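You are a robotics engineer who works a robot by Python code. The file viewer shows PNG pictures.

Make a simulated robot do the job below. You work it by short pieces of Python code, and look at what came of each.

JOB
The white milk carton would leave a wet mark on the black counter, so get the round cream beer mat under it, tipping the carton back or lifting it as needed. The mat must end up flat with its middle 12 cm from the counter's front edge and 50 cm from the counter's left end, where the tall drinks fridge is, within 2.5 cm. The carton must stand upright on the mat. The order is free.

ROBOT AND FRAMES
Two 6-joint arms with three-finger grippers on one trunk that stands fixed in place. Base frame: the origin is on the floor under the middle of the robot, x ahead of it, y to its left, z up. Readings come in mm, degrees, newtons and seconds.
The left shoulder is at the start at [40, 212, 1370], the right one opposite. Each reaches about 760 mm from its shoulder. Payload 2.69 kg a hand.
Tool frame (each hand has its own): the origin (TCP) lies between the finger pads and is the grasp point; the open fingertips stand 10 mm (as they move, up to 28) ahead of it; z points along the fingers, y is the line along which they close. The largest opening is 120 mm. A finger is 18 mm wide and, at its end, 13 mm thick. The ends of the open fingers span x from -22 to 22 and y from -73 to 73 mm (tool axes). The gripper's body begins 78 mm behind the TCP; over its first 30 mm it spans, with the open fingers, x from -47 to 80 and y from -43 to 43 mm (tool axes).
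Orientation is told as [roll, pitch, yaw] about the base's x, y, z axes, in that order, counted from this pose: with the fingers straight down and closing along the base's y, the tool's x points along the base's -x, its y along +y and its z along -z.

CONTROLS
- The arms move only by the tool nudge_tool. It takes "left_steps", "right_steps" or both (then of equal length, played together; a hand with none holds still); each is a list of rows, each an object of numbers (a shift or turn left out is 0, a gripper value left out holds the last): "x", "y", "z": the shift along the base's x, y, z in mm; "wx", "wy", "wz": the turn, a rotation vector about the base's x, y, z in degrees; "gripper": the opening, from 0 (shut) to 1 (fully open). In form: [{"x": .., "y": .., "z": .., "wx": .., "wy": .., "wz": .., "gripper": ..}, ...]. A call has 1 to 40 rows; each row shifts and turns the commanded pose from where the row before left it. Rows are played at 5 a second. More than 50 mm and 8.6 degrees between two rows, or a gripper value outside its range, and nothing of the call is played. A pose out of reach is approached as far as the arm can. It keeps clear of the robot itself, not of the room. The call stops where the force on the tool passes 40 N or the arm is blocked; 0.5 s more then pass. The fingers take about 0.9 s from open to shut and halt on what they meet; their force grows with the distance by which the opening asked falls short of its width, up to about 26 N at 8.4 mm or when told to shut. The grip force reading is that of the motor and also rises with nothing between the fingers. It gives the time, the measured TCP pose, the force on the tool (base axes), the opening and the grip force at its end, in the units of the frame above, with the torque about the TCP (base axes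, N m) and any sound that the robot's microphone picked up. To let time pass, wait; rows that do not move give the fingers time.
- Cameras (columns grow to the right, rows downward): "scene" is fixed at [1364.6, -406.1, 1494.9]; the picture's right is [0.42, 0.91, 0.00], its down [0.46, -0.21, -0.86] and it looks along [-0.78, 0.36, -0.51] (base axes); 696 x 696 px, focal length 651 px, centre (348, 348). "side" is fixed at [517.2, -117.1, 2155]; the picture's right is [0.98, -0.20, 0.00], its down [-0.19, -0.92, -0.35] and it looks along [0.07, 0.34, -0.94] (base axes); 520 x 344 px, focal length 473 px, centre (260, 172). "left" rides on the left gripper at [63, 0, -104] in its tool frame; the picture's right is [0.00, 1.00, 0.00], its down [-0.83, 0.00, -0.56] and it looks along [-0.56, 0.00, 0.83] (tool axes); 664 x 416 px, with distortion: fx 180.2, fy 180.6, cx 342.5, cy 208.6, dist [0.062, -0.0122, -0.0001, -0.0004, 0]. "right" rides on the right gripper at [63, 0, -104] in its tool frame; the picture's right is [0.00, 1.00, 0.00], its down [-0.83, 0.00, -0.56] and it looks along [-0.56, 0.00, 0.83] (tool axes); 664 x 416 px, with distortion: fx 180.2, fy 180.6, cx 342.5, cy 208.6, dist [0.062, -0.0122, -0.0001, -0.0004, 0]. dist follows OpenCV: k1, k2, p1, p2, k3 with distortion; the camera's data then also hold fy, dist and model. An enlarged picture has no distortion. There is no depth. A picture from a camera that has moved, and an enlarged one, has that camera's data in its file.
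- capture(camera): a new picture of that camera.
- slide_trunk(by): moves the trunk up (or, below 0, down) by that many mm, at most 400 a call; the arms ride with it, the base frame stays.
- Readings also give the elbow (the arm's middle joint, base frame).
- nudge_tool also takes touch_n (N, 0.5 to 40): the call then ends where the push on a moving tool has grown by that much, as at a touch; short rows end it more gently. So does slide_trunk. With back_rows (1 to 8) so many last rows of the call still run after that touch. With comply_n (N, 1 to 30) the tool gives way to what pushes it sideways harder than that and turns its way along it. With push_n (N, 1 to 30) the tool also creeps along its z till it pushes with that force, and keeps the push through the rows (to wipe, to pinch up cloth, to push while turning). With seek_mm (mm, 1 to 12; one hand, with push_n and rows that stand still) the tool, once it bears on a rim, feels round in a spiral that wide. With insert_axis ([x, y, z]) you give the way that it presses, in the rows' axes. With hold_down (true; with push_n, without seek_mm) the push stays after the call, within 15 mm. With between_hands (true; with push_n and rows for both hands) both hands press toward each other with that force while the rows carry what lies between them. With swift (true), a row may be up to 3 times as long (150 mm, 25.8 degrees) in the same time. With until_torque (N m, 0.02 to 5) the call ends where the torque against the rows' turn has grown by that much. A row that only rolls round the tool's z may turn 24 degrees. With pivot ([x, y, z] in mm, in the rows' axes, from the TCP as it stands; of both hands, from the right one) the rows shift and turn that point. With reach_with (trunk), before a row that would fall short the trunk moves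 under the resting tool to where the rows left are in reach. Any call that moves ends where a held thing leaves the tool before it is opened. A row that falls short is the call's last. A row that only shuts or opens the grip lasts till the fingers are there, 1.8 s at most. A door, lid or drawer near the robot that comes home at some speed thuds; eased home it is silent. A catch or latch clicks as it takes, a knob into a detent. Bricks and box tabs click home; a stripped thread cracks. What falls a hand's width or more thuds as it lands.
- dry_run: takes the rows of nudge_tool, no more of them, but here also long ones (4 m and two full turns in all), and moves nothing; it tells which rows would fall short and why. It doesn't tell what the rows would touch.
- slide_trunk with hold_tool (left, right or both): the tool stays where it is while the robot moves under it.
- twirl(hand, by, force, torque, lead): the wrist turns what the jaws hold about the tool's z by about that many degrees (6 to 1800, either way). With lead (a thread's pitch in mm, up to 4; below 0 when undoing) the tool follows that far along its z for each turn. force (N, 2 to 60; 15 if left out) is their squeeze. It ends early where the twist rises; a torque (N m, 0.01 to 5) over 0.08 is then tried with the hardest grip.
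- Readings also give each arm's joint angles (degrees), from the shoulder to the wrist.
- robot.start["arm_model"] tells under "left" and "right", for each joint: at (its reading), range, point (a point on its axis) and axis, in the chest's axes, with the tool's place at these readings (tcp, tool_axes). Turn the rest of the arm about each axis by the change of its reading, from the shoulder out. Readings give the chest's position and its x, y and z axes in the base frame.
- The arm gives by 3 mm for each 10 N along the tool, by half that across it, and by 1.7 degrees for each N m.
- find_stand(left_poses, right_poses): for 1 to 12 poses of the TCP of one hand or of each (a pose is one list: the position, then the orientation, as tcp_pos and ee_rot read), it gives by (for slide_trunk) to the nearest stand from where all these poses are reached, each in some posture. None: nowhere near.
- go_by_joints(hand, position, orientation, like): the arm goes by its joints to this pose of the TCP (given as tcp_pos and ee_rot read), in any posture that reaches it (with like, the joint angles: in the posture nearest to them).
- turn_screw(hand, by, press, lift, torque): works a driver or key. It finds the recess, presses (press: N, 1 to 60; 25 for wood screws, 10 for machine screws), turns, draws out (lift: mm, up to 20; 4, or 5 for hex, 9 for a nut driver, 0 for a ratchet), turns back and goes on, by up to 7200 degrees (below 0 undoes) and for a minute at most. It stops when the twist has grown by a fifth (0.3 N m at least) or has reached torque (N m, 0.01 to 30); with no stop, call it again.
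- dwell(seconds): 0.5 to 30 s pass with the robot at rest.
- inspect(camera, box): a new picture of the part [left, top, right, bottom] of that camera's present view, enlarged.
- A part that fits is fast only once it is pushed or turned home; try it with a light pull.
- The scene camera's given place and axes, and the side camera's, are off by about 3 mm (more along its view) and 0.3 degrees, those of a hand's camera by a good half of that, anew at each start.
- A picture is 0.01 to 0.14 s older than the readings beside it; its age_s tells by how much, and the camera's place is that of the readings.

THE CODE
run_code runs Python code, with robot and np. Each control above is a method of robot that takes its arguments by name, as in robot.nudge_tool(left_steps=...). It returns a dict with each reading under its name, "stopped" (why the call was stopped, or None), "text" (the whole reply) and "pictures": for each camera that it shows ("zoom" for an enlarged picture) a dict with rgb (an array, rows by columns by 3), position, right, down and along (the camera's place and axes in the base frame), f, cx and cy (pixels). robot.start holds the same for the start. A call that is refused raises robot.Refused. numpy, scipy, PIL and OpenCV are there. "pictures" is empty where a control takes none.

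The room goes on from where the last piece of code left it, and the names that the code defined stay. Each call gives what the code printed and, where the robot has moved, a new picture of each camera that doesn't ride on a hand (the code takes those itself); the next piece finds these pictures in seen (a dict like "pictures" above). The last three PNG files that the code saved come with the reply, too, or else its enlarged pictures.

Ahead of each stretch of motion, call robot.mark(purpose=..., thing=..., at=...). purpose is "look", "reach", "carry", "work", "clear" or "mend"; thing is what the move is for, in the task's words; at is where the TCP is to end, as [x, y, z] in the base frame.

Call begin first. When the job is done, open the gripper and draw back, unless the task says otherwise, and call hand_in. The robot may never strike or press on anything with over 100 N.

Request:
begin()

```text
The code runs in /workdir/runs/start0.
clock: 0.0
left_tcp_pos: [342.4, 364.1, 1328.6]
left_ee_rot: [0.0, 0.1, 0.0]
left_wrist_force: [0.1, 0.3, 0.1]
left_wrist_torque: [-0.02, 0.0, 0.01]
left_finger_gap: 119.9
left_finger_force: 0.1
left_joint angles: [-9.9, 146.5, 0.0, 101.0, 144.8, -70.9, 6.4]
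left_elbow: [108.4, 375.2, 1604.5]
right_tcp_pos: [519.9, -387.4, 1135.8]
right_ee_rot: [0.0, 0.1, 0.0]
right_wrist_force: [-0.7, -0.4, 0.5]
right_wrist_torque: [0.01, -0.02, 0.0]
right_finger_gap: 120.0
right_finger_force: 0.1
right_joint angles: [66.4, 21.5, 0.0, 46.0, 9.2, -113.6, -16.1]
right_elbow: [301.3, -316.0, 1286.2]
trunk travel left (down, up): [-497.0, 0.0]
chest position: [-0.3, -0.9, 1369.9]
chest axes: [[1.0, 0.0, -0.0002], [0.0, 1.0, 0.0], [0.0002, 0.0, 1.0]]
at 0 s; pictures: scene, side
```

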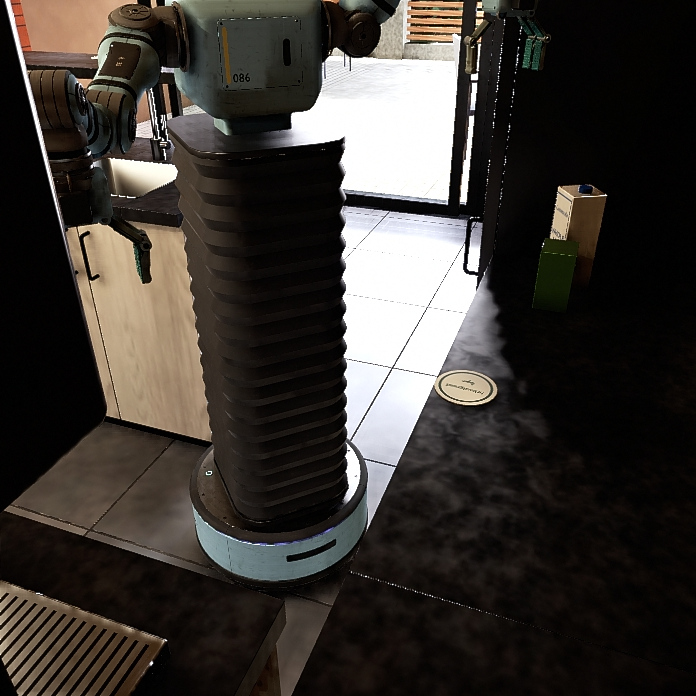

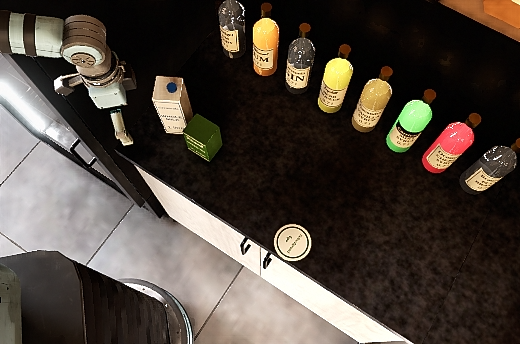

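```python
from PIL import Image
import cv2
print(robot.start.keys())
print(robot.start['arm_model'])
def save(name, rgb, gamma=1.0, sc=1):
    a=(255*(np.asarray(rgb)/255.0)**gamma).astype(np.uint8)
    im=Image.fromarray(a)
    if sc!=1: im=im.resize((int(im.width*sc),int(im.height*sc)),Image.LANCZOS)
    im.save(name)
P=robot.start['pictures']
for k,v in P.items(): print(k,{a:b for a,b in v.items() if a!='rgb'})
save('a.png',P['scene']['rgb'],0.5,1.5)
save('b.png',P['side']['rgb'],0.5,2.5)
r=robot.capture(camera='left'); L0=r['pictures']['left']; save('c.png',L0['rgb'],0.6,2)
print({a:b for a,b in L0.items() if a!='rgb'})
```

```text
dict_keys(['stopped', 'text', 'clock', 'left_tcp_pos', 'left_ee_rot', 'left_wrist_force', 'left_wrist_torque', 'left_finger_gap', 'left_finger_force', 'left_joint angles', 'left_elbow', 'right_tcp_pos', 'right_ee_rot', 'right_wrist_force', 'right_wrist_torque', 'right_finger_gap', 'right_finger_force', 'right_joint angles', 'right_elbow', 'trunk travel left (down, up)', 'chest position', 'chest axes', 'pictures', 'arm_model'])
{'left': {'at': [-9.9, 146.47, 0.0, 101.03, 144.85, -70.93, 6.4], 'range': [[-66.0, 170.0], [-23.0, 147.0], [0.0, 0.0], [2.0, 144.0], [-164.0, 164.0], [-115.0, 115.0], [-172.0, 172.0]], 'point': [[39.7, 147.3, 0.1], [39.7, 212.0, 0.1], [52.3, 260.6, 72.3], [109.0, 373.9, 236.1], [190.0, 380.9, 232.6], [342.6, 363.7, 179.7], [342.6, 363.7, 124.7]], 'axis': [[0.0, -1.0, 0.0], [0.9851, 0.0, -0.1718], [0.0, 0.0, 0.0], [-0.0949, 0.8336, -0.5442], [-0.9396, 0.1057, 0.3257], [-0.1118, -0.9937, -0.0002], [-0.0012, -0.0001, 1.0]], 'slides': [False, False, False, False, False, False, False], 'tcp': [342.8, 363.7, -40.7], 'tool_axes': [[-1.0, 0.0003, -0.0012], [0.0003, 1.0, 0.0001], [0.0012, 0.0001, -1.0]]}, 'right': {'at': [66.42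, 21.48, 0.0, 46.02, 9.21, -113.65, -16.1], 'range': [[-66.0, 170.0], [-23.0, 147.0], [0.0, 0.0], [2.0, 144.0], [-164.0, 164.0], [-115.0, 115.0], [-172.0, 172.0]], 'point': [[39.7, -147.4, 0.1], [39.7, -212.1, 0.1], [114.7, -244.3, -32.6], [300.8, -319.5, -83.5], [377.4, -346.2, -77.9], [520.4, -387.5, -12.8], [520.4, -387.5, -67.8]], 'axis': [[0.0, -1.0, 0.0], [-0.3998, 0.0, -0.9166], [0.0, 0.0, 0.0], [-0.3357, -0.9305, 0.1464], [0.8799, -0.2543, 0.4013], [-0.2776, -0.9607, -0.0003], [0.0002, 0.0002, -1.0]], 'slides': [False, False, False, False, False, False, False], 'tcp': [520.4, -387.5, -233.2], 'tool_axes': [[-1.0, 0.0003, -0.0002], [0.0003, 1.0, 0.0002], [0.0002, 0.0002, -1.0]]}}
scene {'position': array([1364.6, -406.1, 1494.9]), 'right': array([0.4198, 0.9076, 0.    ]), 'down': array([ 0.4637, -0.2144, -0.8597]), 'along': array([-0.7803,  0.3609, -0.5109]), 'f': 650.8, 'cx': 348.0, 'cy': 348.0, 'age_s': 0.046}
right {'position': array([ 459.1, -388. , 1240.1]), 'right': array([-0.0048,  1.    , -0.0017]), 'down': array([0.8315, 0.0049, 0.5555]), 'along': array([ 0.5555,  0.0013, -0.8315]), 'f': 180.2, 'cx': 342.5, 'cy': 208.6, 'fy': 180.6, 'dist': array([ 0.062 , -0.0122, -0.0001, -0.0004,  0.    ]), 'model': 'radial', 'age_s': 0.024}
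left {'position': array([ 280.1,  363.1, 1434.4]), 'right': array([5.8e-03, 1.0e+00, 1.0e-04]), 'down': array([ 0.8305, -0.005 ,  0.557 ]), 'along': array([ 0.557 , -0.0031, -0.8305]), 'f': 180.2, 'cx': 342.5, 'cy': 208.6, 'fy': 180.6, 'dist': array([ 0.062 , -0.0122, -0.0001, -0.0004,  0.    ]), 'model': 'radial', 'age_s': 0.032}
side {'position': array([ 517.2, -117.1, 2155. ]), 'right': array([ 0.979 , -0.2036,  0.    ]), 'down': array([-0.1908, -0.9174, -0.3492]), 'along': array([ 0.0711,  0.3419, -0.937 ]), 'f': 472.6, 'cx': 260.0, 'cy': 172.0, 'age_s': 0.043}
{'position': array([ 280.1,  363.1, 1434.4]), 'right': array([5.8e-03, 1.0e+00, 1.0e-04]), 'down': array([ 0.8305, -0.005 ,  0.557 ]), 'along': array([ 0.557 , -0.0031, -0.8305]), 'f': 180.2, 'cx': 342.5, 'cy': 208.6, 'fy': 180.6, 'dist': array([ 0.062 , -0.0122, -0.0001, -0.0004,  0.    ]), 'model': 'radial', 'age_s': 0.032}
at 0 s; pictures: a.png, b.png, c.png
```

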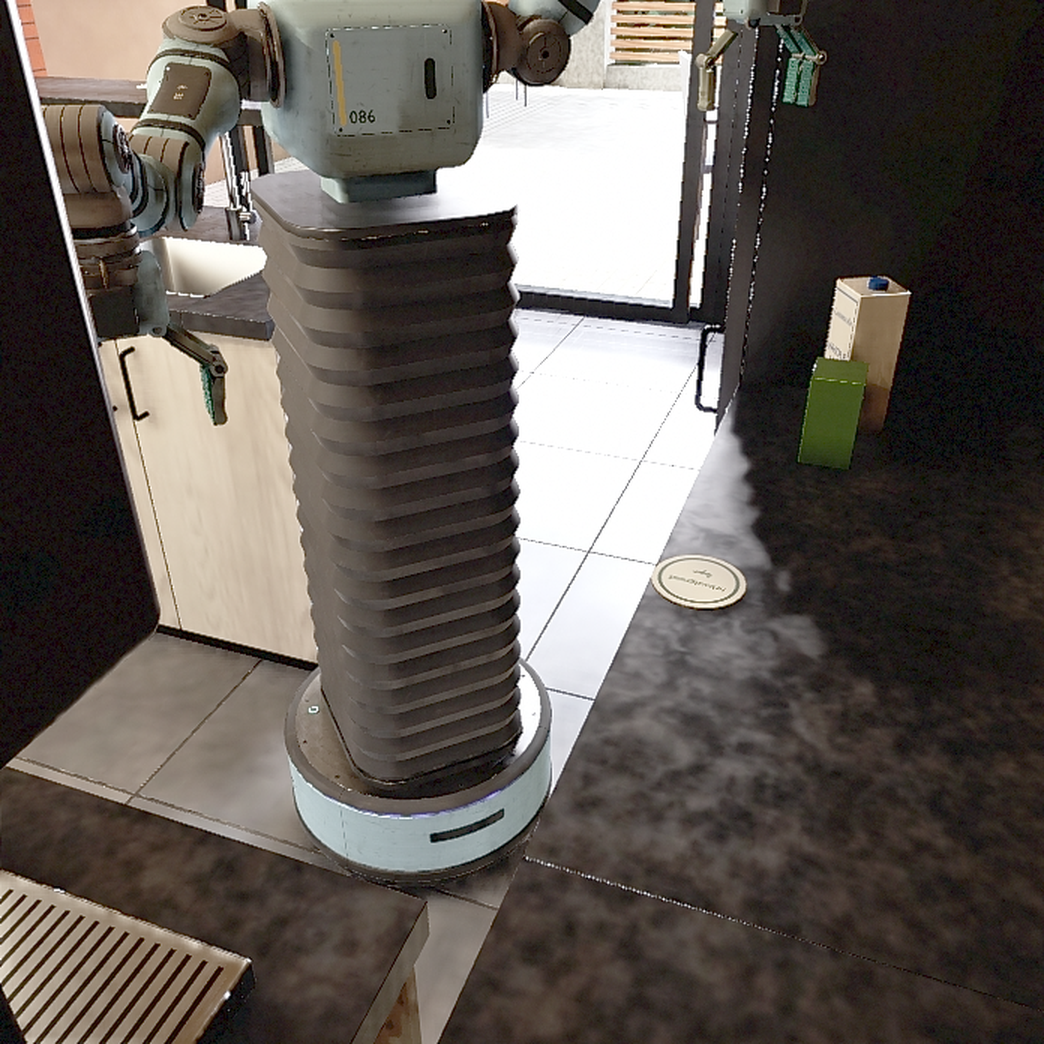

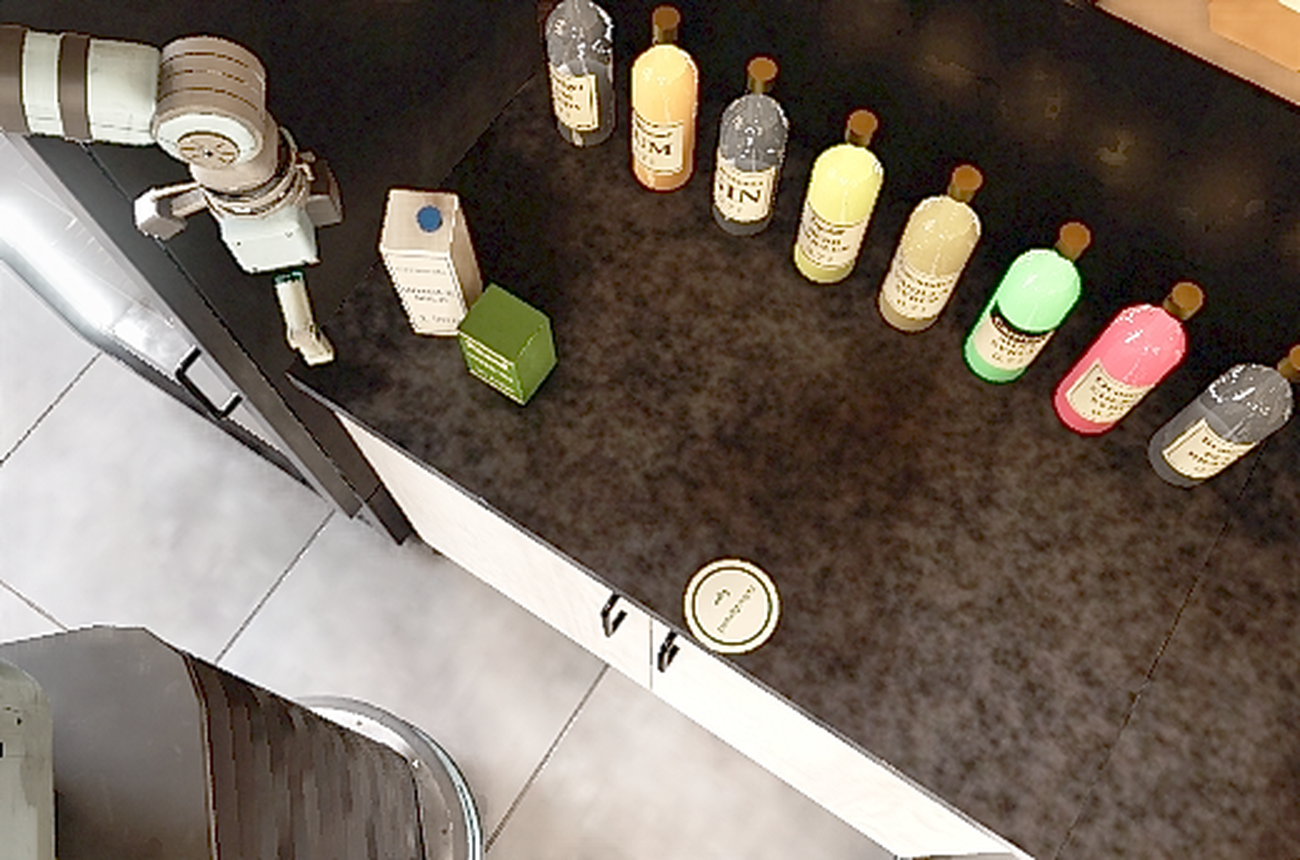

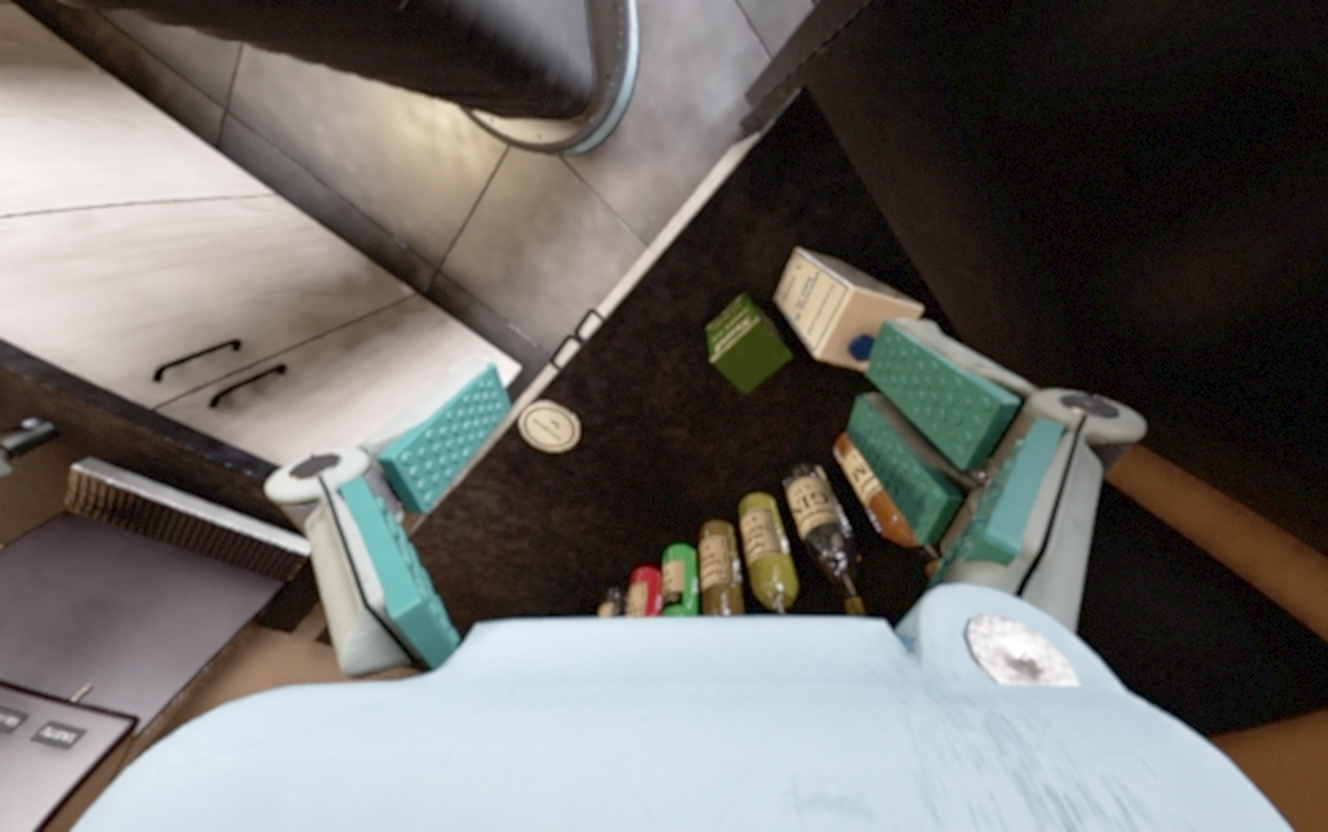

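```python
def zoom(cam, box, name=None, gamma=0.6, sc=1):
    r=robot.inspect(camera=cam, box=box); z=r['pictures']['zoom']
    if name: save(name,z['rgb'],gamma,sc)
    return z
Zm1=zoom('scene',[420,340,520,440],'a.png')
Zm2=zoom('side',[255,205,335,285],'b.png')
for z in (Zm1,Zm2): print(z['rgb'].shape,{a:b for a,b in z.items() if a!='rgb'})
save('c.png',P['right']['rgb'],0.6,2)
```

```text
(696, 696, 3) {'position': array([1364.6, -406.1, 1494.9]), 'right': array([0.4198, 0.9076, 0.    ]), 'down': array([ 0.4637, -0.2144, -0.8597]), 'along': array([-0.7803,  0.3609, -0.5109]), 'f': 4529.7, 'cx': -501.1, 'cy': 55.7, 'age_s': 0.046}
(344, 520, 3) {'position': array([ 517.2, -117.1, 2155. ]), 'right': array([ 0.979 , -0.2036,  0.    ]), 'down': array([-0.1908, -0.9174, -0.3492]), 'along': array([ 0.0711,  0.3419, -0.937 ]), 'f': 2032.0, 'cx': 109.5, 'cy': -141.9, 'age_s': 0.043}
at 0 s; pictures: a.png, b.png, c.png
```

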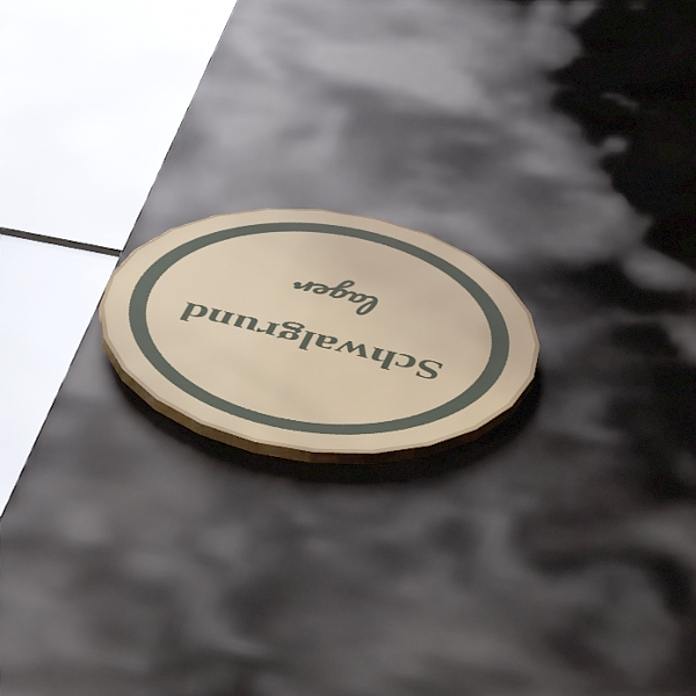

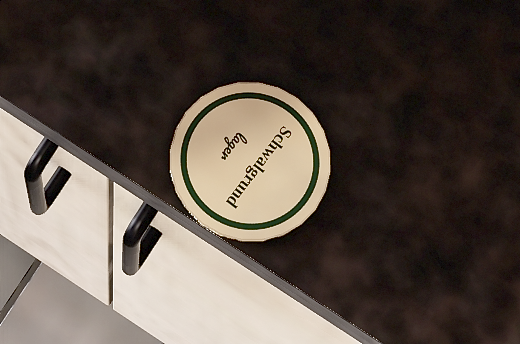

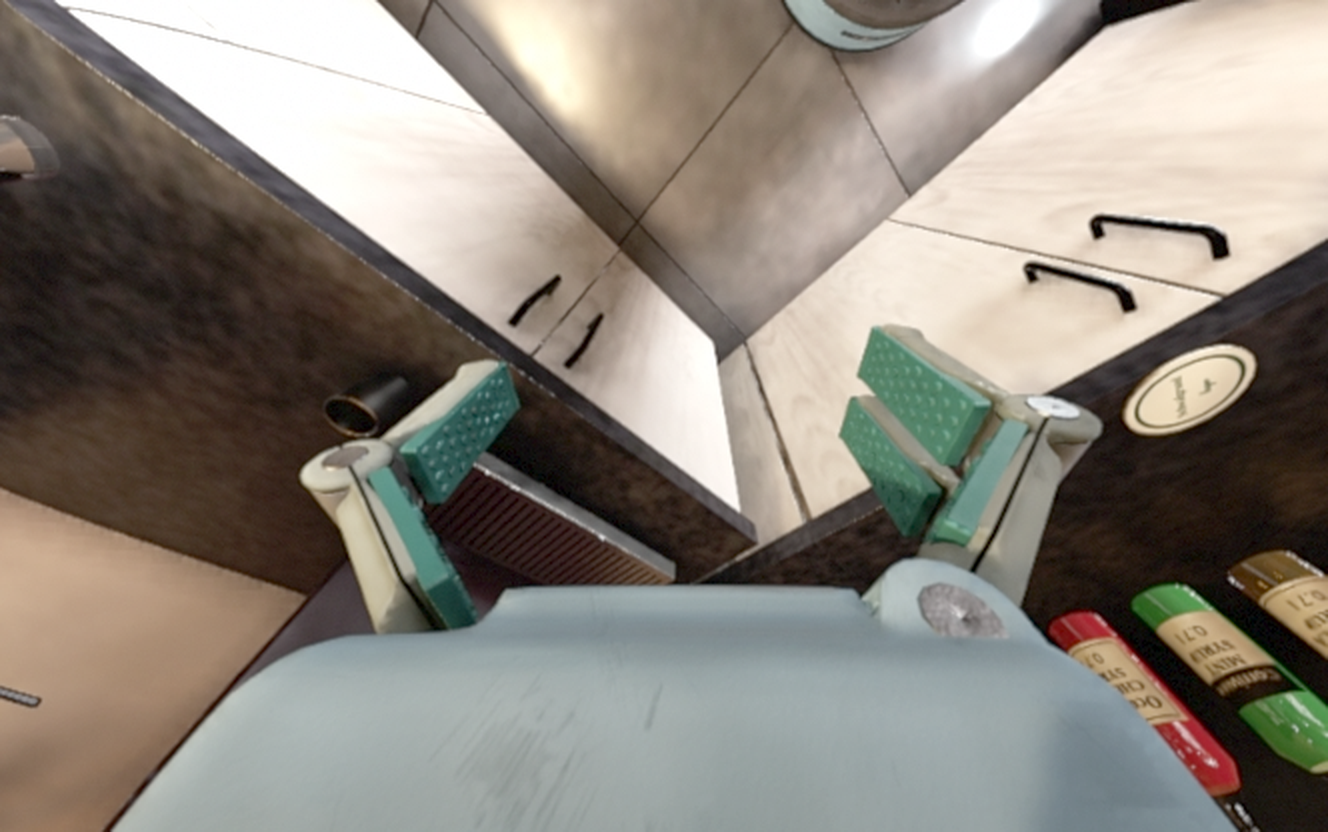

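```python
Zc1=zoom('scene',[480,165,640,325],'a.png',0.5,1.5)
Zc2=zoom('side',[100,65,250,175],'b.png',0.5,2.5)
Zc3=zoom('left',[330,20,500,210],'c.png',0.5,2)
for z in (Zc1,Zc2,Zc3): print(z['rgb'].shape,{a:b for a,b in z.items() if a!='rgb'})
```

```text
(696, 696, 3) {'position': array([1364.6, -406.1, 1494.9]), 'right': array([0.4198, 0.9076, 0.    ]), 'down': array([ 0.4637, -0.2144, -0.8597]), 'along': array([-0.7803,  0.3609, -0.5109]), 'f': 2831.1, 'cx': -574.2, 'cy': 796.0, 'age_s': 0.046}
(344, 520, 3) {'position': array([ 517.2, -117.1, 2155. ]), 'right': array([ 0.979 , -0.2036,  0.    ]), 'down': array([-0.1908, -0.9174, -0.3492]), 'along': array([ 0.0711,  0.3419, -0.937 ]), 'f': 1477.8, 'cx': 525.8, 'cy': 334.6, 'age_s': 0.043}
(415, 664, 3) {'position': array([ 280.1,  363.1, 1434.4]), 'right': array([5.8e-03, 1.0e+00, 1.0e-04]), 'down': array([ 0.8305, -0.005 ,  0.557 ]), 'along': array([ 0.557 , -0.0031, -0.8305]), 'f': 414.0, 'cx': 171.8, 'cy': 411.7, 'age_s': 0.032}
at 0 s; pictures: a.png, b.png, c.png
```

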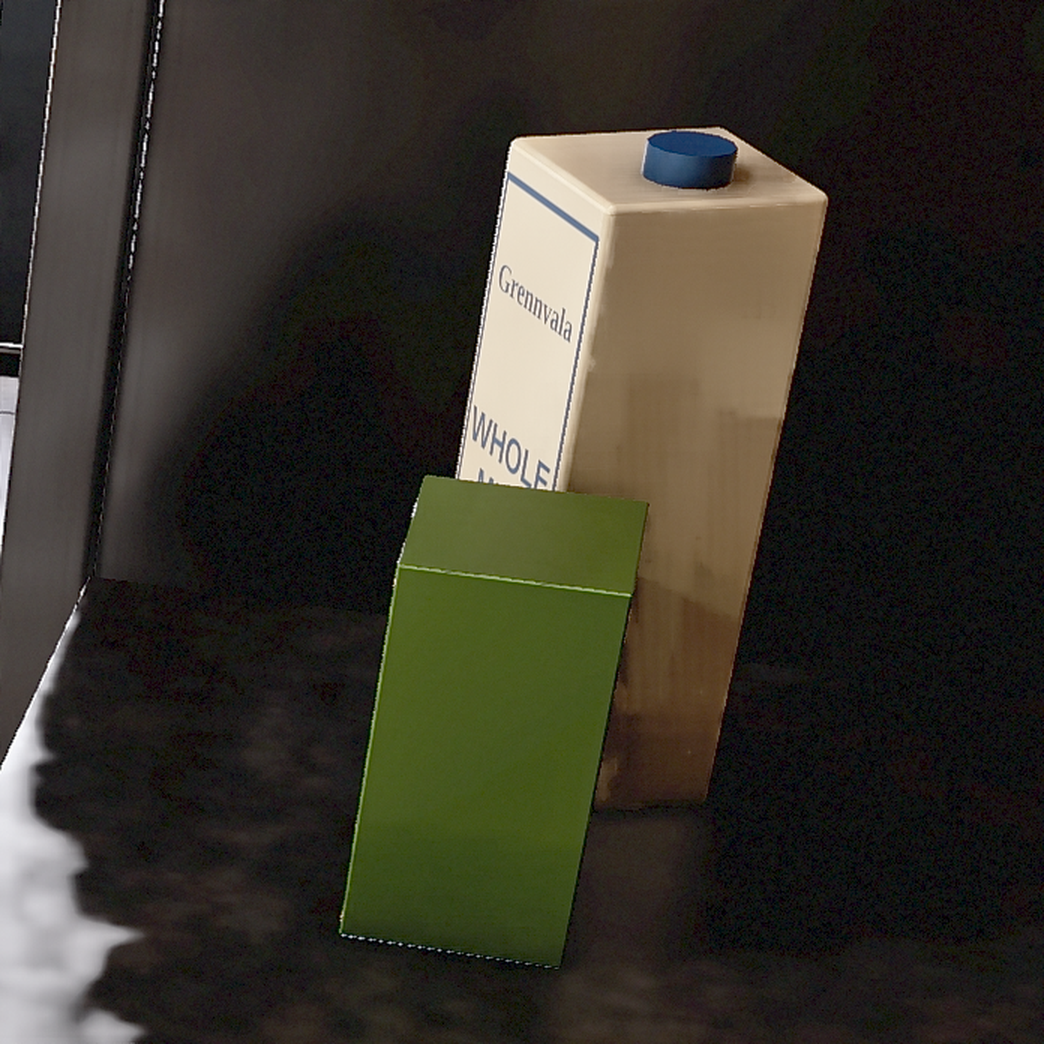

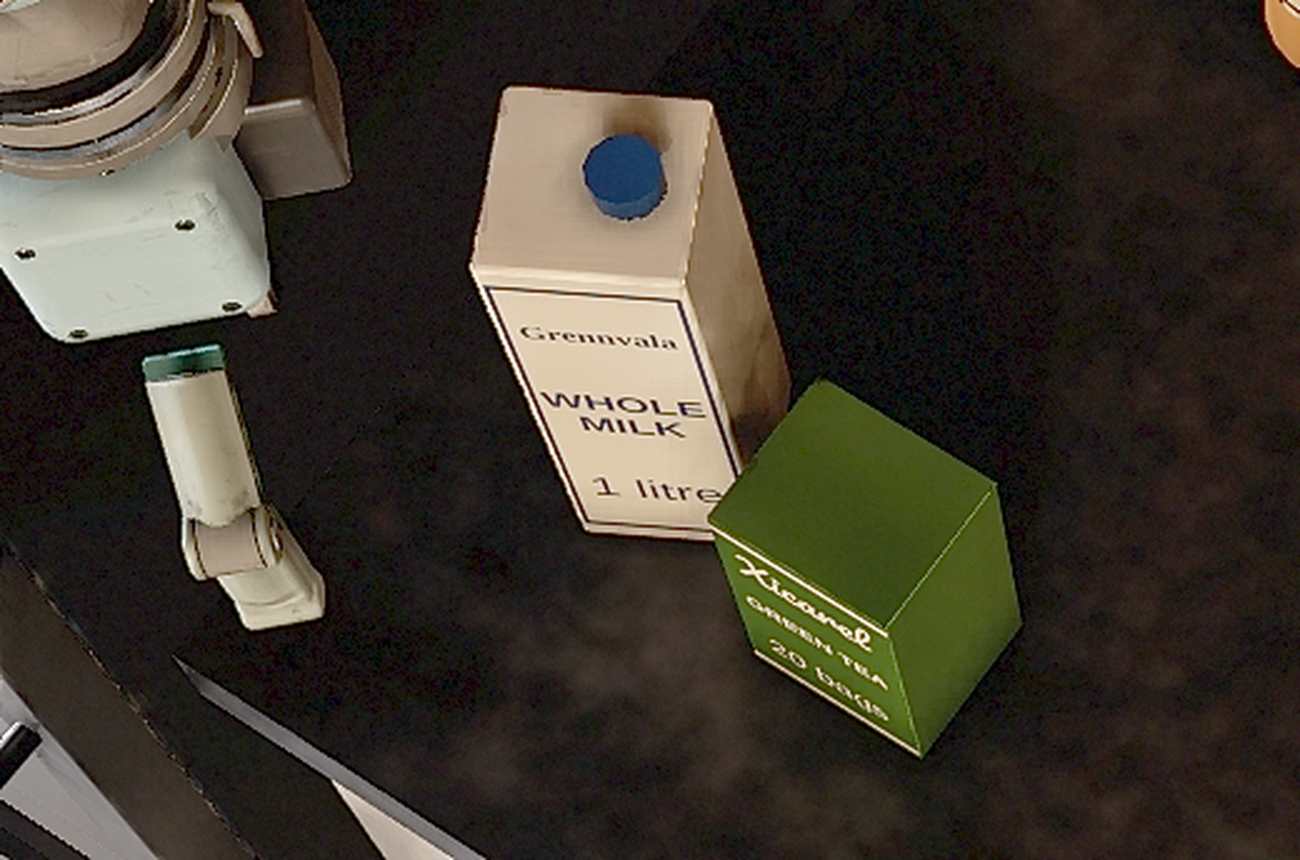

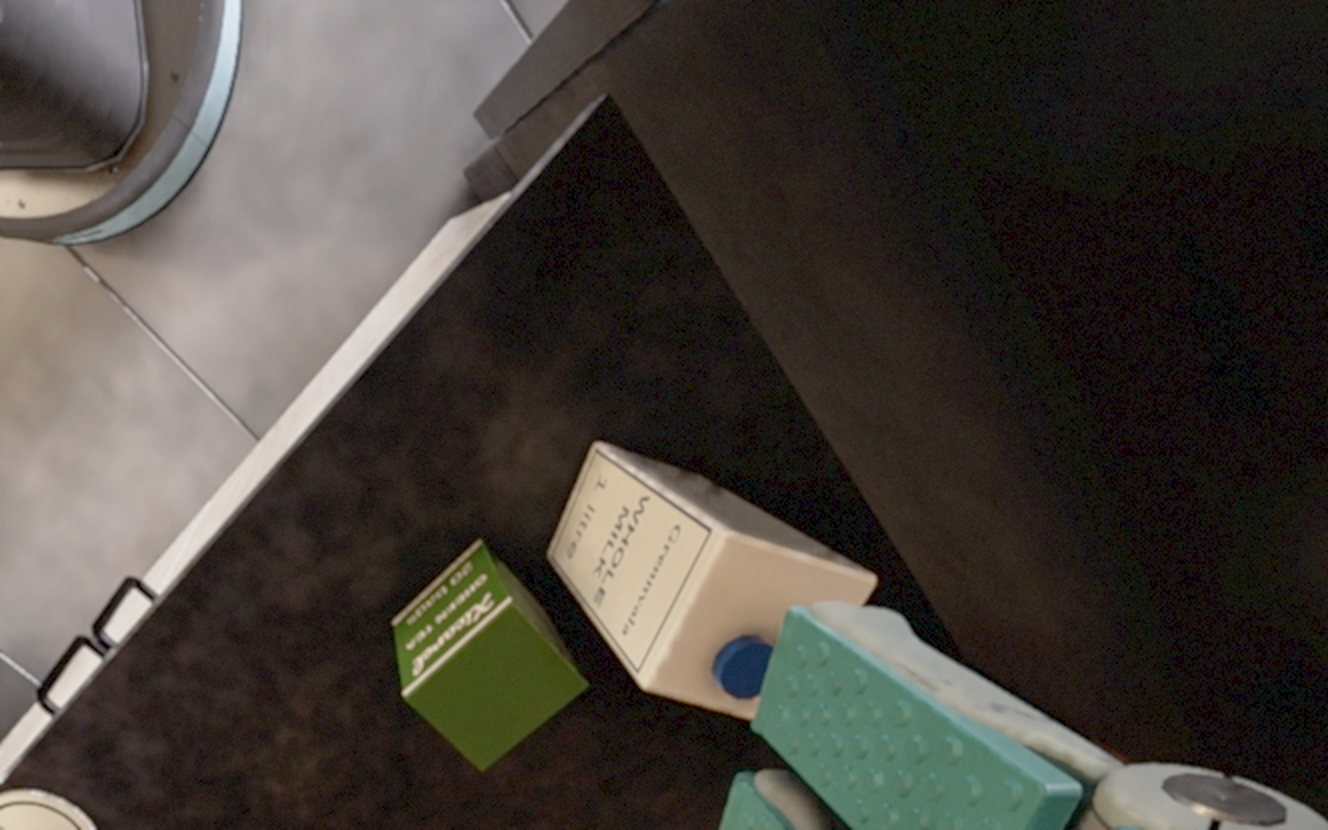

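```python
np.set_printoptions(precision=1,suppress=True)
def ray(c,u,v,sc=1):
    u=u/sc; v=v/sc
    if 'dist' in c and c.get('dist') is not None:
        K=np.array([[c['f'],0,c['cx']],[0,c.get('fy',c['f']),c['cy']],[0,0,1]])
        x,y=cv2.undistortPointsIter(np.array([[[u,v]]],float),K,np.array(c['dist'],float),None,None,(3,100,1e-9))[0,0]
    else:
        x=(u-c['cx'])/c['f']; y=(v-c['cy'])/c['f']
    d=np.array(c['along'])+x*np.array(c['right'])+y*np.array(c['down'])
    return np.array(c['position'],float), d/np.linalg.norm(d)
def tri(*rs):
    A=np.zeros((3,3));b=np.zeros(3)
    for o,d in rs:
        M=np.eye(3)-np.outer(d,d);A+=M;b+=M@o
    p=np.linalg.solve(A,b)
    return p,np.array([np.linalg.norm(np.cross(p-o,d)) for o,d in rs])
def onz(r,z):
    o,d=r; return o+d*(z-o[2])/d[2]
def proj(c,p):
    q=np.array(p,float)-c['position']; x=q@c['right']/(q@c['along']); y=q@c['down']/(q@c['along'])
    if c.get('dist') is not None:
        k1,k2,p1,p2,k3=c['dist'];r2=x*x+y*y;s=1+k1*r2+k2*r2*r2+k3*r2**3
        x,y=x*s+2*p1*x*y+p2*(r2+2*x*x), y*s+p1*(r2+2*y*y)+2*p2*x*y
    return np.array([c['cx']+c['f']*x,c['cy']+c.get('fy',c['f'])*y])
A=lambda u,v:ray(Zc1,u,v,1.5);B=lambda u,v:ray(Zc2,u,v,2.5);C=lambda u,v:ray(Zc3,u,v,2)
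print('cap',tri(A(690,145),B(623,170),C(745,668)))
print('top FL',tri(A(510,138),B(470,266),C(717,528)))
print('top FR',tri(A(608,207),B(685,280),C(645,692)))
print('top BR',tri(A(828,194),B(713,99)))
print('top BL',tri(A(722,126),B(505,86),C(879,577)))
print('bot FL',tri(B(585,533),C(596,440)))
print('bot BR',tri(A(706,802),B(792,395)))
print('green top',tri(A(425,476),B(708,518),C(515,598)),tri(A(398,566),B(888,628),C(404,698)),tri(A(632,596),B(996,483),C(484,771)),tri(A(649,503),B(820,378),C(589,685)))
print('green bot',tri(A(341,935),B(921,757),C(391,622)),tri(A(559,966),B(1021,625)),tri(B(755,655),C(481,539)))
print('corner',tri(A(90,578),B(175,656),C(607,95)))
print('mat',tri(ray(Zm1,319,326),ray(Zm2,250,161),ray(L0,549,426,2),ray(P['right'],1192,389,2)))
```

```text
cap (array([ 423.5,  533.7, 1113.4]), array([5.7, 1.2, 5.7]))
top FL (array([ 369.4,  513.4, 1104. ]), array([5.8, 1.3, 6.7]))
top FR (array([ 436.7,  495.3, 1104.6]), array([3.7, 1.3, 3.4]))
top BR (array([ 458. ,  559.7, 1107.4]), array([2.6, 2.6]))
top BL (array([ 388.6,  580.8, 1103.6]), array([5.7, 2.5, 4.8]))
bot FL (array([368. , 515.9, 894.2]), array([2.3, 2.3]))
bot BR (array([458.4, 556.6, 909.5]), array([5.9, 5.9]))
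green top (array([ 424. ,  452. , 1023.2]), array([5.4, 2.6, 5.2])) (array([ 477.8,  398. , 1024.2]), array([5. , 1.2, 4.9])) (array([ 523.2,  444.6, 1023.7]), array([4.7, 1.6, 3.5])) (array([ 470.7,  496.7, 1023.7]), array([5.5, 2.1, 4.2]))
green bot (array([478. , 397.8, 906.2]), array([5.4, 0.1, 5.6])) (array([524.6, 444.1, 907.8]), array([3., 3.])) (array([423.6, 450.4, 901.8]), array([2., 2.]))
corner (array([215.5, 494.5, 906.5]), array([5.8, 1.6, 5.5]))
mat (array([653.5, 124.3, 904.4]), array([6.9, 3.2, 5.6, 6. ]))
at 0 s; pictures: none, as the robot has not moved
```

```python
Ze1=zoom('side',[90,0,260,175],'a.png',0.4,2.5)
Ze2=zoom('right',[500,110,664,240],'b.png',0.6,2)
Ze3=zoom('left',[230,140,330,240],'c.png',0.6,2)
for z in (Ze1,Ze2,Ze3): print(z['rgb'].shape,{a:b for a,b in z.items() if a in('f','cx','cy')})
```

```text
(344, 520, 3) {'f': 928.9, 'cx': 427.1, 'cy': 338.1}
(415, 664, 3) {'f': 602.5, 'cx': -420.0, 'cy': 313.9}
(415, 664, 3) {'f': 754.8, 'cx': 588.2, 'cy': 284.0}
at 0 s; pictures: a.png, b.png, c.png
```

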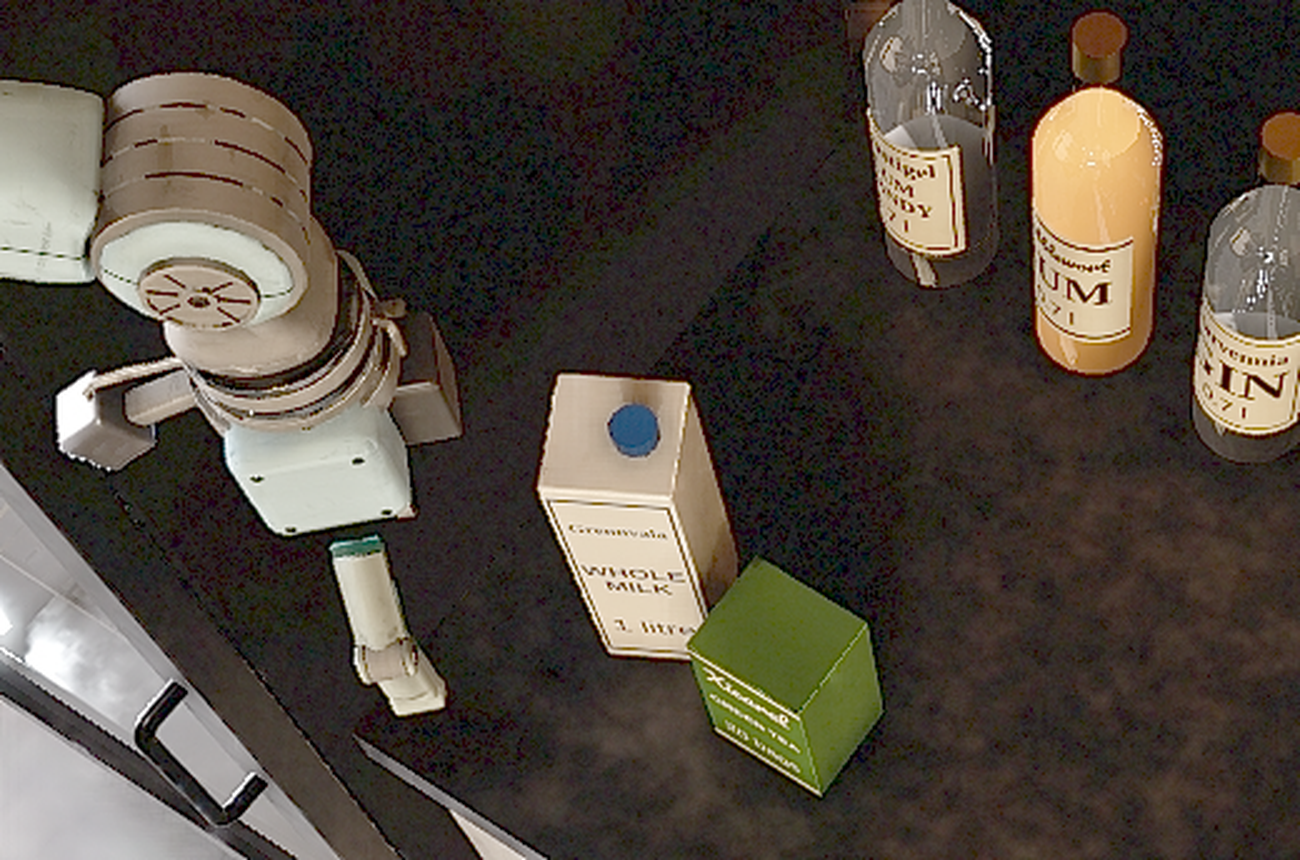

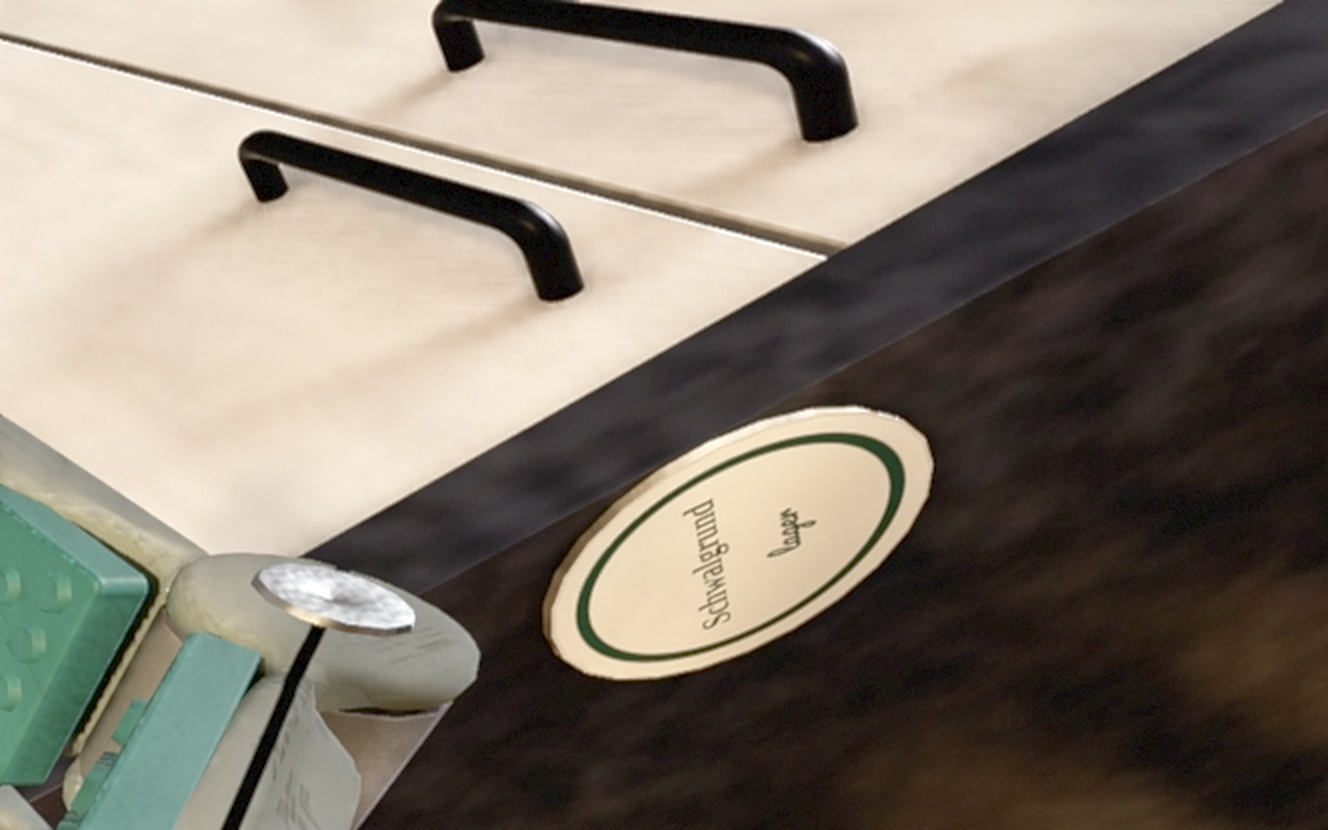

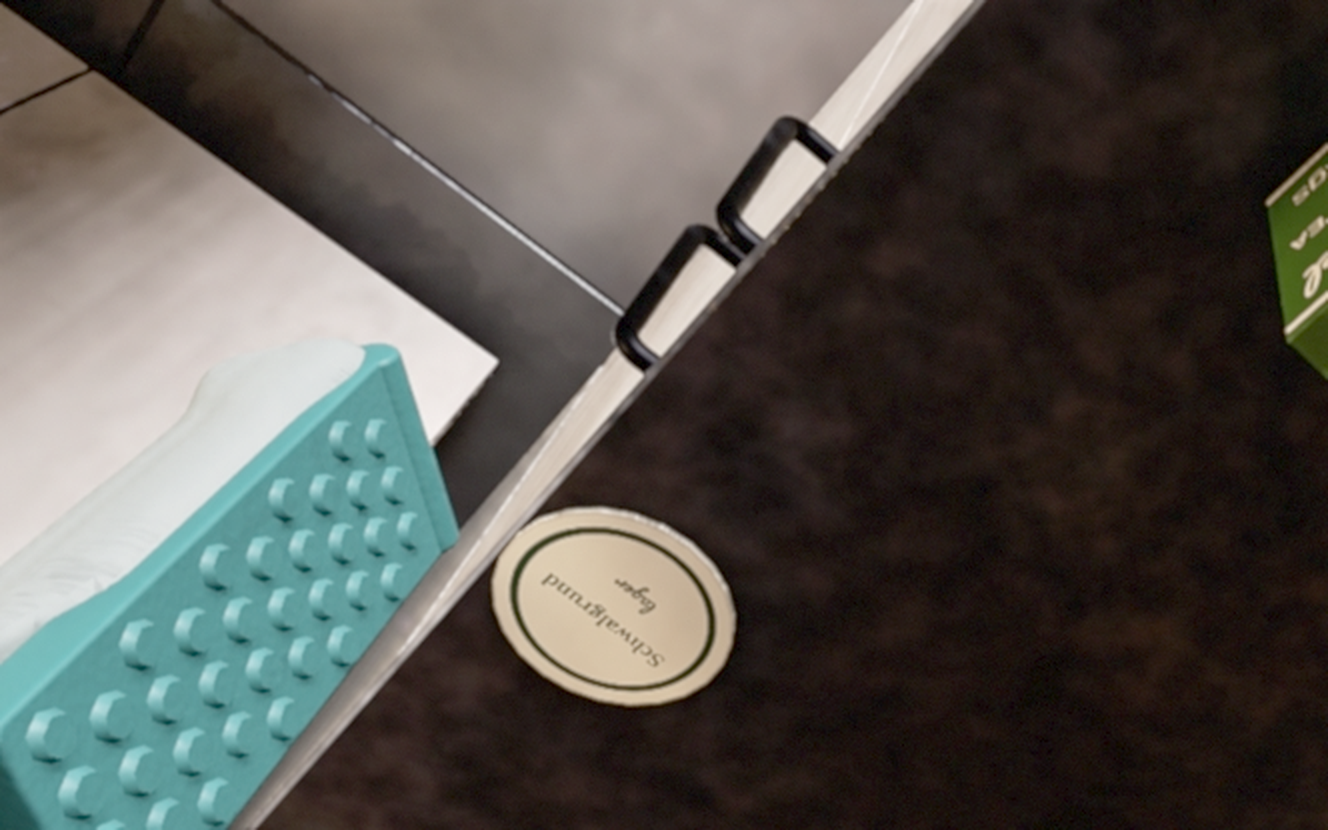

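```python
from scipy.optimize import least_squares
from scipy.spatial.transform import Rotation as Rot
from scipy import ndimage as ndi
def inner_contour(z,seed,thr=0.62):
    g=z['rgb'].astype(float)[...,0]
    ref=np.median(g[seed[1]-3:seed[1]+4,seed[0]-3:seed[0]+4])
    lab,n=ndi.label(g>thr*ref)
    m=ndi.binary_fill_holes(lab==lab[seed[1],seed[0]]).astype(np.uint8)
    cs,_=cv2.findContours(m,cv2.RETR_EXTERNAL,cv2.CHAIN_APPROX_NONE)
    c=max(cs,key=len)[:,0,:].astype(float)+0.5
    return c[np.linspace(0,len(c)-1,24).astype(int)]
rings={'scene':(Zm1,inner_contour(Zm1,(260,270))),'side':(Zm2,inner_contour(Zm2,(215,175))),'right':(Ze2,inner_contour(Ze2,(420,240))),'left':(Ze3,inner_contour(Ze3,(300,275)))}
for k,(z,c) in rings.items():
    pts=np.array([onz(ray(z,*p),904) for p in c]); print(k,pts.min(0),pts.max(0),(pts.min(0)+pts.max(0))/2)
cams=['scene','side','left','right']
def adj(c,e):
    R=Rot.from_rotvec(np.radians(e[3:6])).as_matrix()
    d=dict(c); d['position']=np.array(c['position'])+e[:3]
    for k in('right','down','along'): d[k]=R@np.array(c[k])
    return d
S=P['scene'];SD=P['side']
oA=lambda u,v:('scene',Zc1,u/1.5,v/1.5);oB=lambda u,v:('side',Zc2,u/2.5,v/2.5);oC=lambda u,v:('left',Zc3,u/2,v/2)
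box_obs={ # (sx,sy,top)
 'c':[((-1,-1,1),[oA(510,138),oB(470,266),oC(717,528)]),((1,-1,1),[oA(608,207),oB(685,280),oC(645,692)]),((1,1,1),[oA(828,194),oB(713,99)]),((-1,1,1),[oA(722,126),oB(505,86),oC(879,577)]),((-1,-1,0),[oB(585,533),oC(596,440)]),((1,1,0),[oA(706,802)]),((1,-1,0),[oC(547,555)])],
 'g':[((-1,-1,1),[oA(425,476),oB(708,518),oC(515,598)]),((1,-1,1),[oA(398,566),oB(888,628),oC(404,698)]),((1,1,1),[oA(632,596),oB(996,483),oC(484,771)]),((-1,1,1),[oA(649,503),oB(820,378),oC(589,685)]),((1,-1,0),[oA(341,935),oB(921,757),oC(391,622)]),((1,1,0),[oA(559,966),oB(1021,625)]),((-1,-1,0),[oB(755,655),oC(481,539)])]}
corner_obs=[oA(90,578),oB(175,656),oC(607,95)]
front_obs=[('scene',Zm1,238,0),('scene',Zm1,0,517),('scene',S,438/1.5,1042/1.5),oA(0,768),('side',Zm2,0,96),('side',Zm2,381,343),oB(487,859),('right',Ze2,1326/2,115/2),('right',Ze2,425/2,592/2),('left',Ze3,986/2,0),('left',Ze3,258/2,829/2)]
left_obs=[oC(955,655),oC(800,400),('side',Ze1,655/2.5,365/2.5),('side',Ze1,835/2.5,150/2.5)]
def unpack(x):
    return {k:x[6*i:6*i+6] for i,k in enumerate(cams)},x[24:28],x[28:32],{'c':x[32:38],'g':x[38:44]}
def res(x):
    E,(X,Y,Z,th),(mx,my,mr,mt),bx=unpack(x)
    r=[]
    for k in cams:
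        s=1 if k in('scene','side') else 0.6
        r+=list(E[k][:3]/(3*s))+list(E[k][3:]/(0.3*s))
    R_=lambda o:ray(adj(o[1],E[o[0]]),o[2],o[3])
    def pr(p,o,s=0.8):
        oo,d=R_(o); return list(np.cross(p-oo,d)/s)
    U=np.array([np.cos(th),np.sin(th),0]);V=np.array([-np.sin(th),np.cos(th),0]);O=np.array([X,Y,Z])
    for o in corner_obs: r+=pr(O,o,1.5)
    for o in front_obs: r.append((onz(R_(o),Z)-O)@V/0.8)
    for o in left_obs: r.append((onz(R_(o),Z)-O)@U/2)
    for k,(z,c) in rings.items():
        for p in c: r.append((np.linalg.norm(onz(R_((k,z,*p)),Z+mt)[:2]-[mx,my])-mr)/1.5)
    r.append((mt-3)/0.7)
    for k,obs in box_obs.items():
        bx_,by_,a,w,d,h=bx[k]
        for (sx,sy,t),os in obs:
            p=np.array([bx_+np.cos(a)*sx*w/2-np.sin(a)*sy*d/2,by_+np.sin(a)*sx*w/2+np.cos(a)*sy*d/2,Z+t*h])
            for o in os: r+=pr(p,o,1.0 if k=='c' else 0.6)
    return np.array(r)
x0=np.r_[np.zeros(24),215,494,903,-0.8,653,124,40,3,413,537,-0.28,70,70,200,474,448,-0.8,76,64,120]
sol=least_squares(res,x0,x_scale='jac')
E,cn,mat,bx=unpack(sol.x)
np.set_printoptions(precision=2,suppress=True)
print(E,cn,np.degrees(cn[3]),mat,bx,np.degrees(bx['c'][2]),np.degrees(bx['g'][2]),sol.cost,len(sol.fun))
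print(np.sqrt(np.diag(np.linalg.inv(sol.jac.T@sol.jac)))[24:])
O=cn[:3].copy();th=cn[3];U=np.array([np.cos(th),np.sin(th),0]);V=np.array([-np.sin(th),np.cos(th),0])
uv=lambda p:np.array([(np.array(p)[:2]-O[:2])@U[:2],(np.array(p)[:2]-O[:2])@V[:2]])
W=lambda u,v,h=0:O+U*u+V*v+np.array([0,0,h])
print('mat',uv(mat),'carton',uv(bx['c']),'green',uv(bx['g']),'target',W(500,120))
print('shoulders',uv([40,212]),uv([40,-212]),'hands',uv([342,364]),uv([520,-387]))
print('outer', [np.linalg.norm(onz(ray(adj(Zm2,E['side']),*p),O[2]+3)[:2]-mat[:2]) for p in [(170,161),(331,161),(250,82),(250,241)]])
```

```text
scene [613.3  93.  904. ] [692.5 171.8 904. ] [652.9 132.4 904. ]
side [618.1  86.2 904. ] [695.7 164.2 904. ] [656.9 125.2 904. ]
right [613.8  80.1 904. ] [690.9 156.9 904. ] [652.4 118.5 904. ]
left [617.8  78.9 904. ] [697.3 157.3 904. ] [657.5 118.1 904. ]
{'scene': array([-1.56, -0.49,  0.01, -0.31,  0.01,  0.2 ]), 'side': array([-3.43, -1.96,  2.91, -0.03, -0.05,  0.15]), 'left': array([ 1.47,  0.46, -2.5 ,  0.17,  0.13,  0.01]), 'right': array([ 0.32,  0.42,  1.45,  0.12, -0.15,  0.05])} [211.49 492.57 902.47  -0.78] -44.90757674977625 [654.12 122.73  39.1    2.7 ] {'c': array([408.77, 535.95,  -0.28,  69.3 ,  69.  , 199.36]), 'g': array([470.56, 446.24,  -0.78,  75.12,  64.44, 118.63])} -15.769940413274915 -44.92722820900842 36.562980291838045 247
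[1.88 2.36 2.   0.   1.56 1.61 0.18 0.4  1.66 2.15 0.01 0.65 0.65 0.75
 1.6  1.94 0.   0.39 0.33 0.5 ]
mat [574.58  50.55] carton [109.1  169.99] green [216.19 150.08] target [650.33 224.58 902.47]
shoulders [  76.61 -319.78] [ 375.94 -620.08] hands [183.2    1.07] [ 839.44 -405.16]
outer [np.float64(49.889890316242514), np.float64(50.44433247621715), np.float64(50.24509805960874), np.float64(49.95378662382413)]
at 0 s; pictures: none, as the robot has not moved
```

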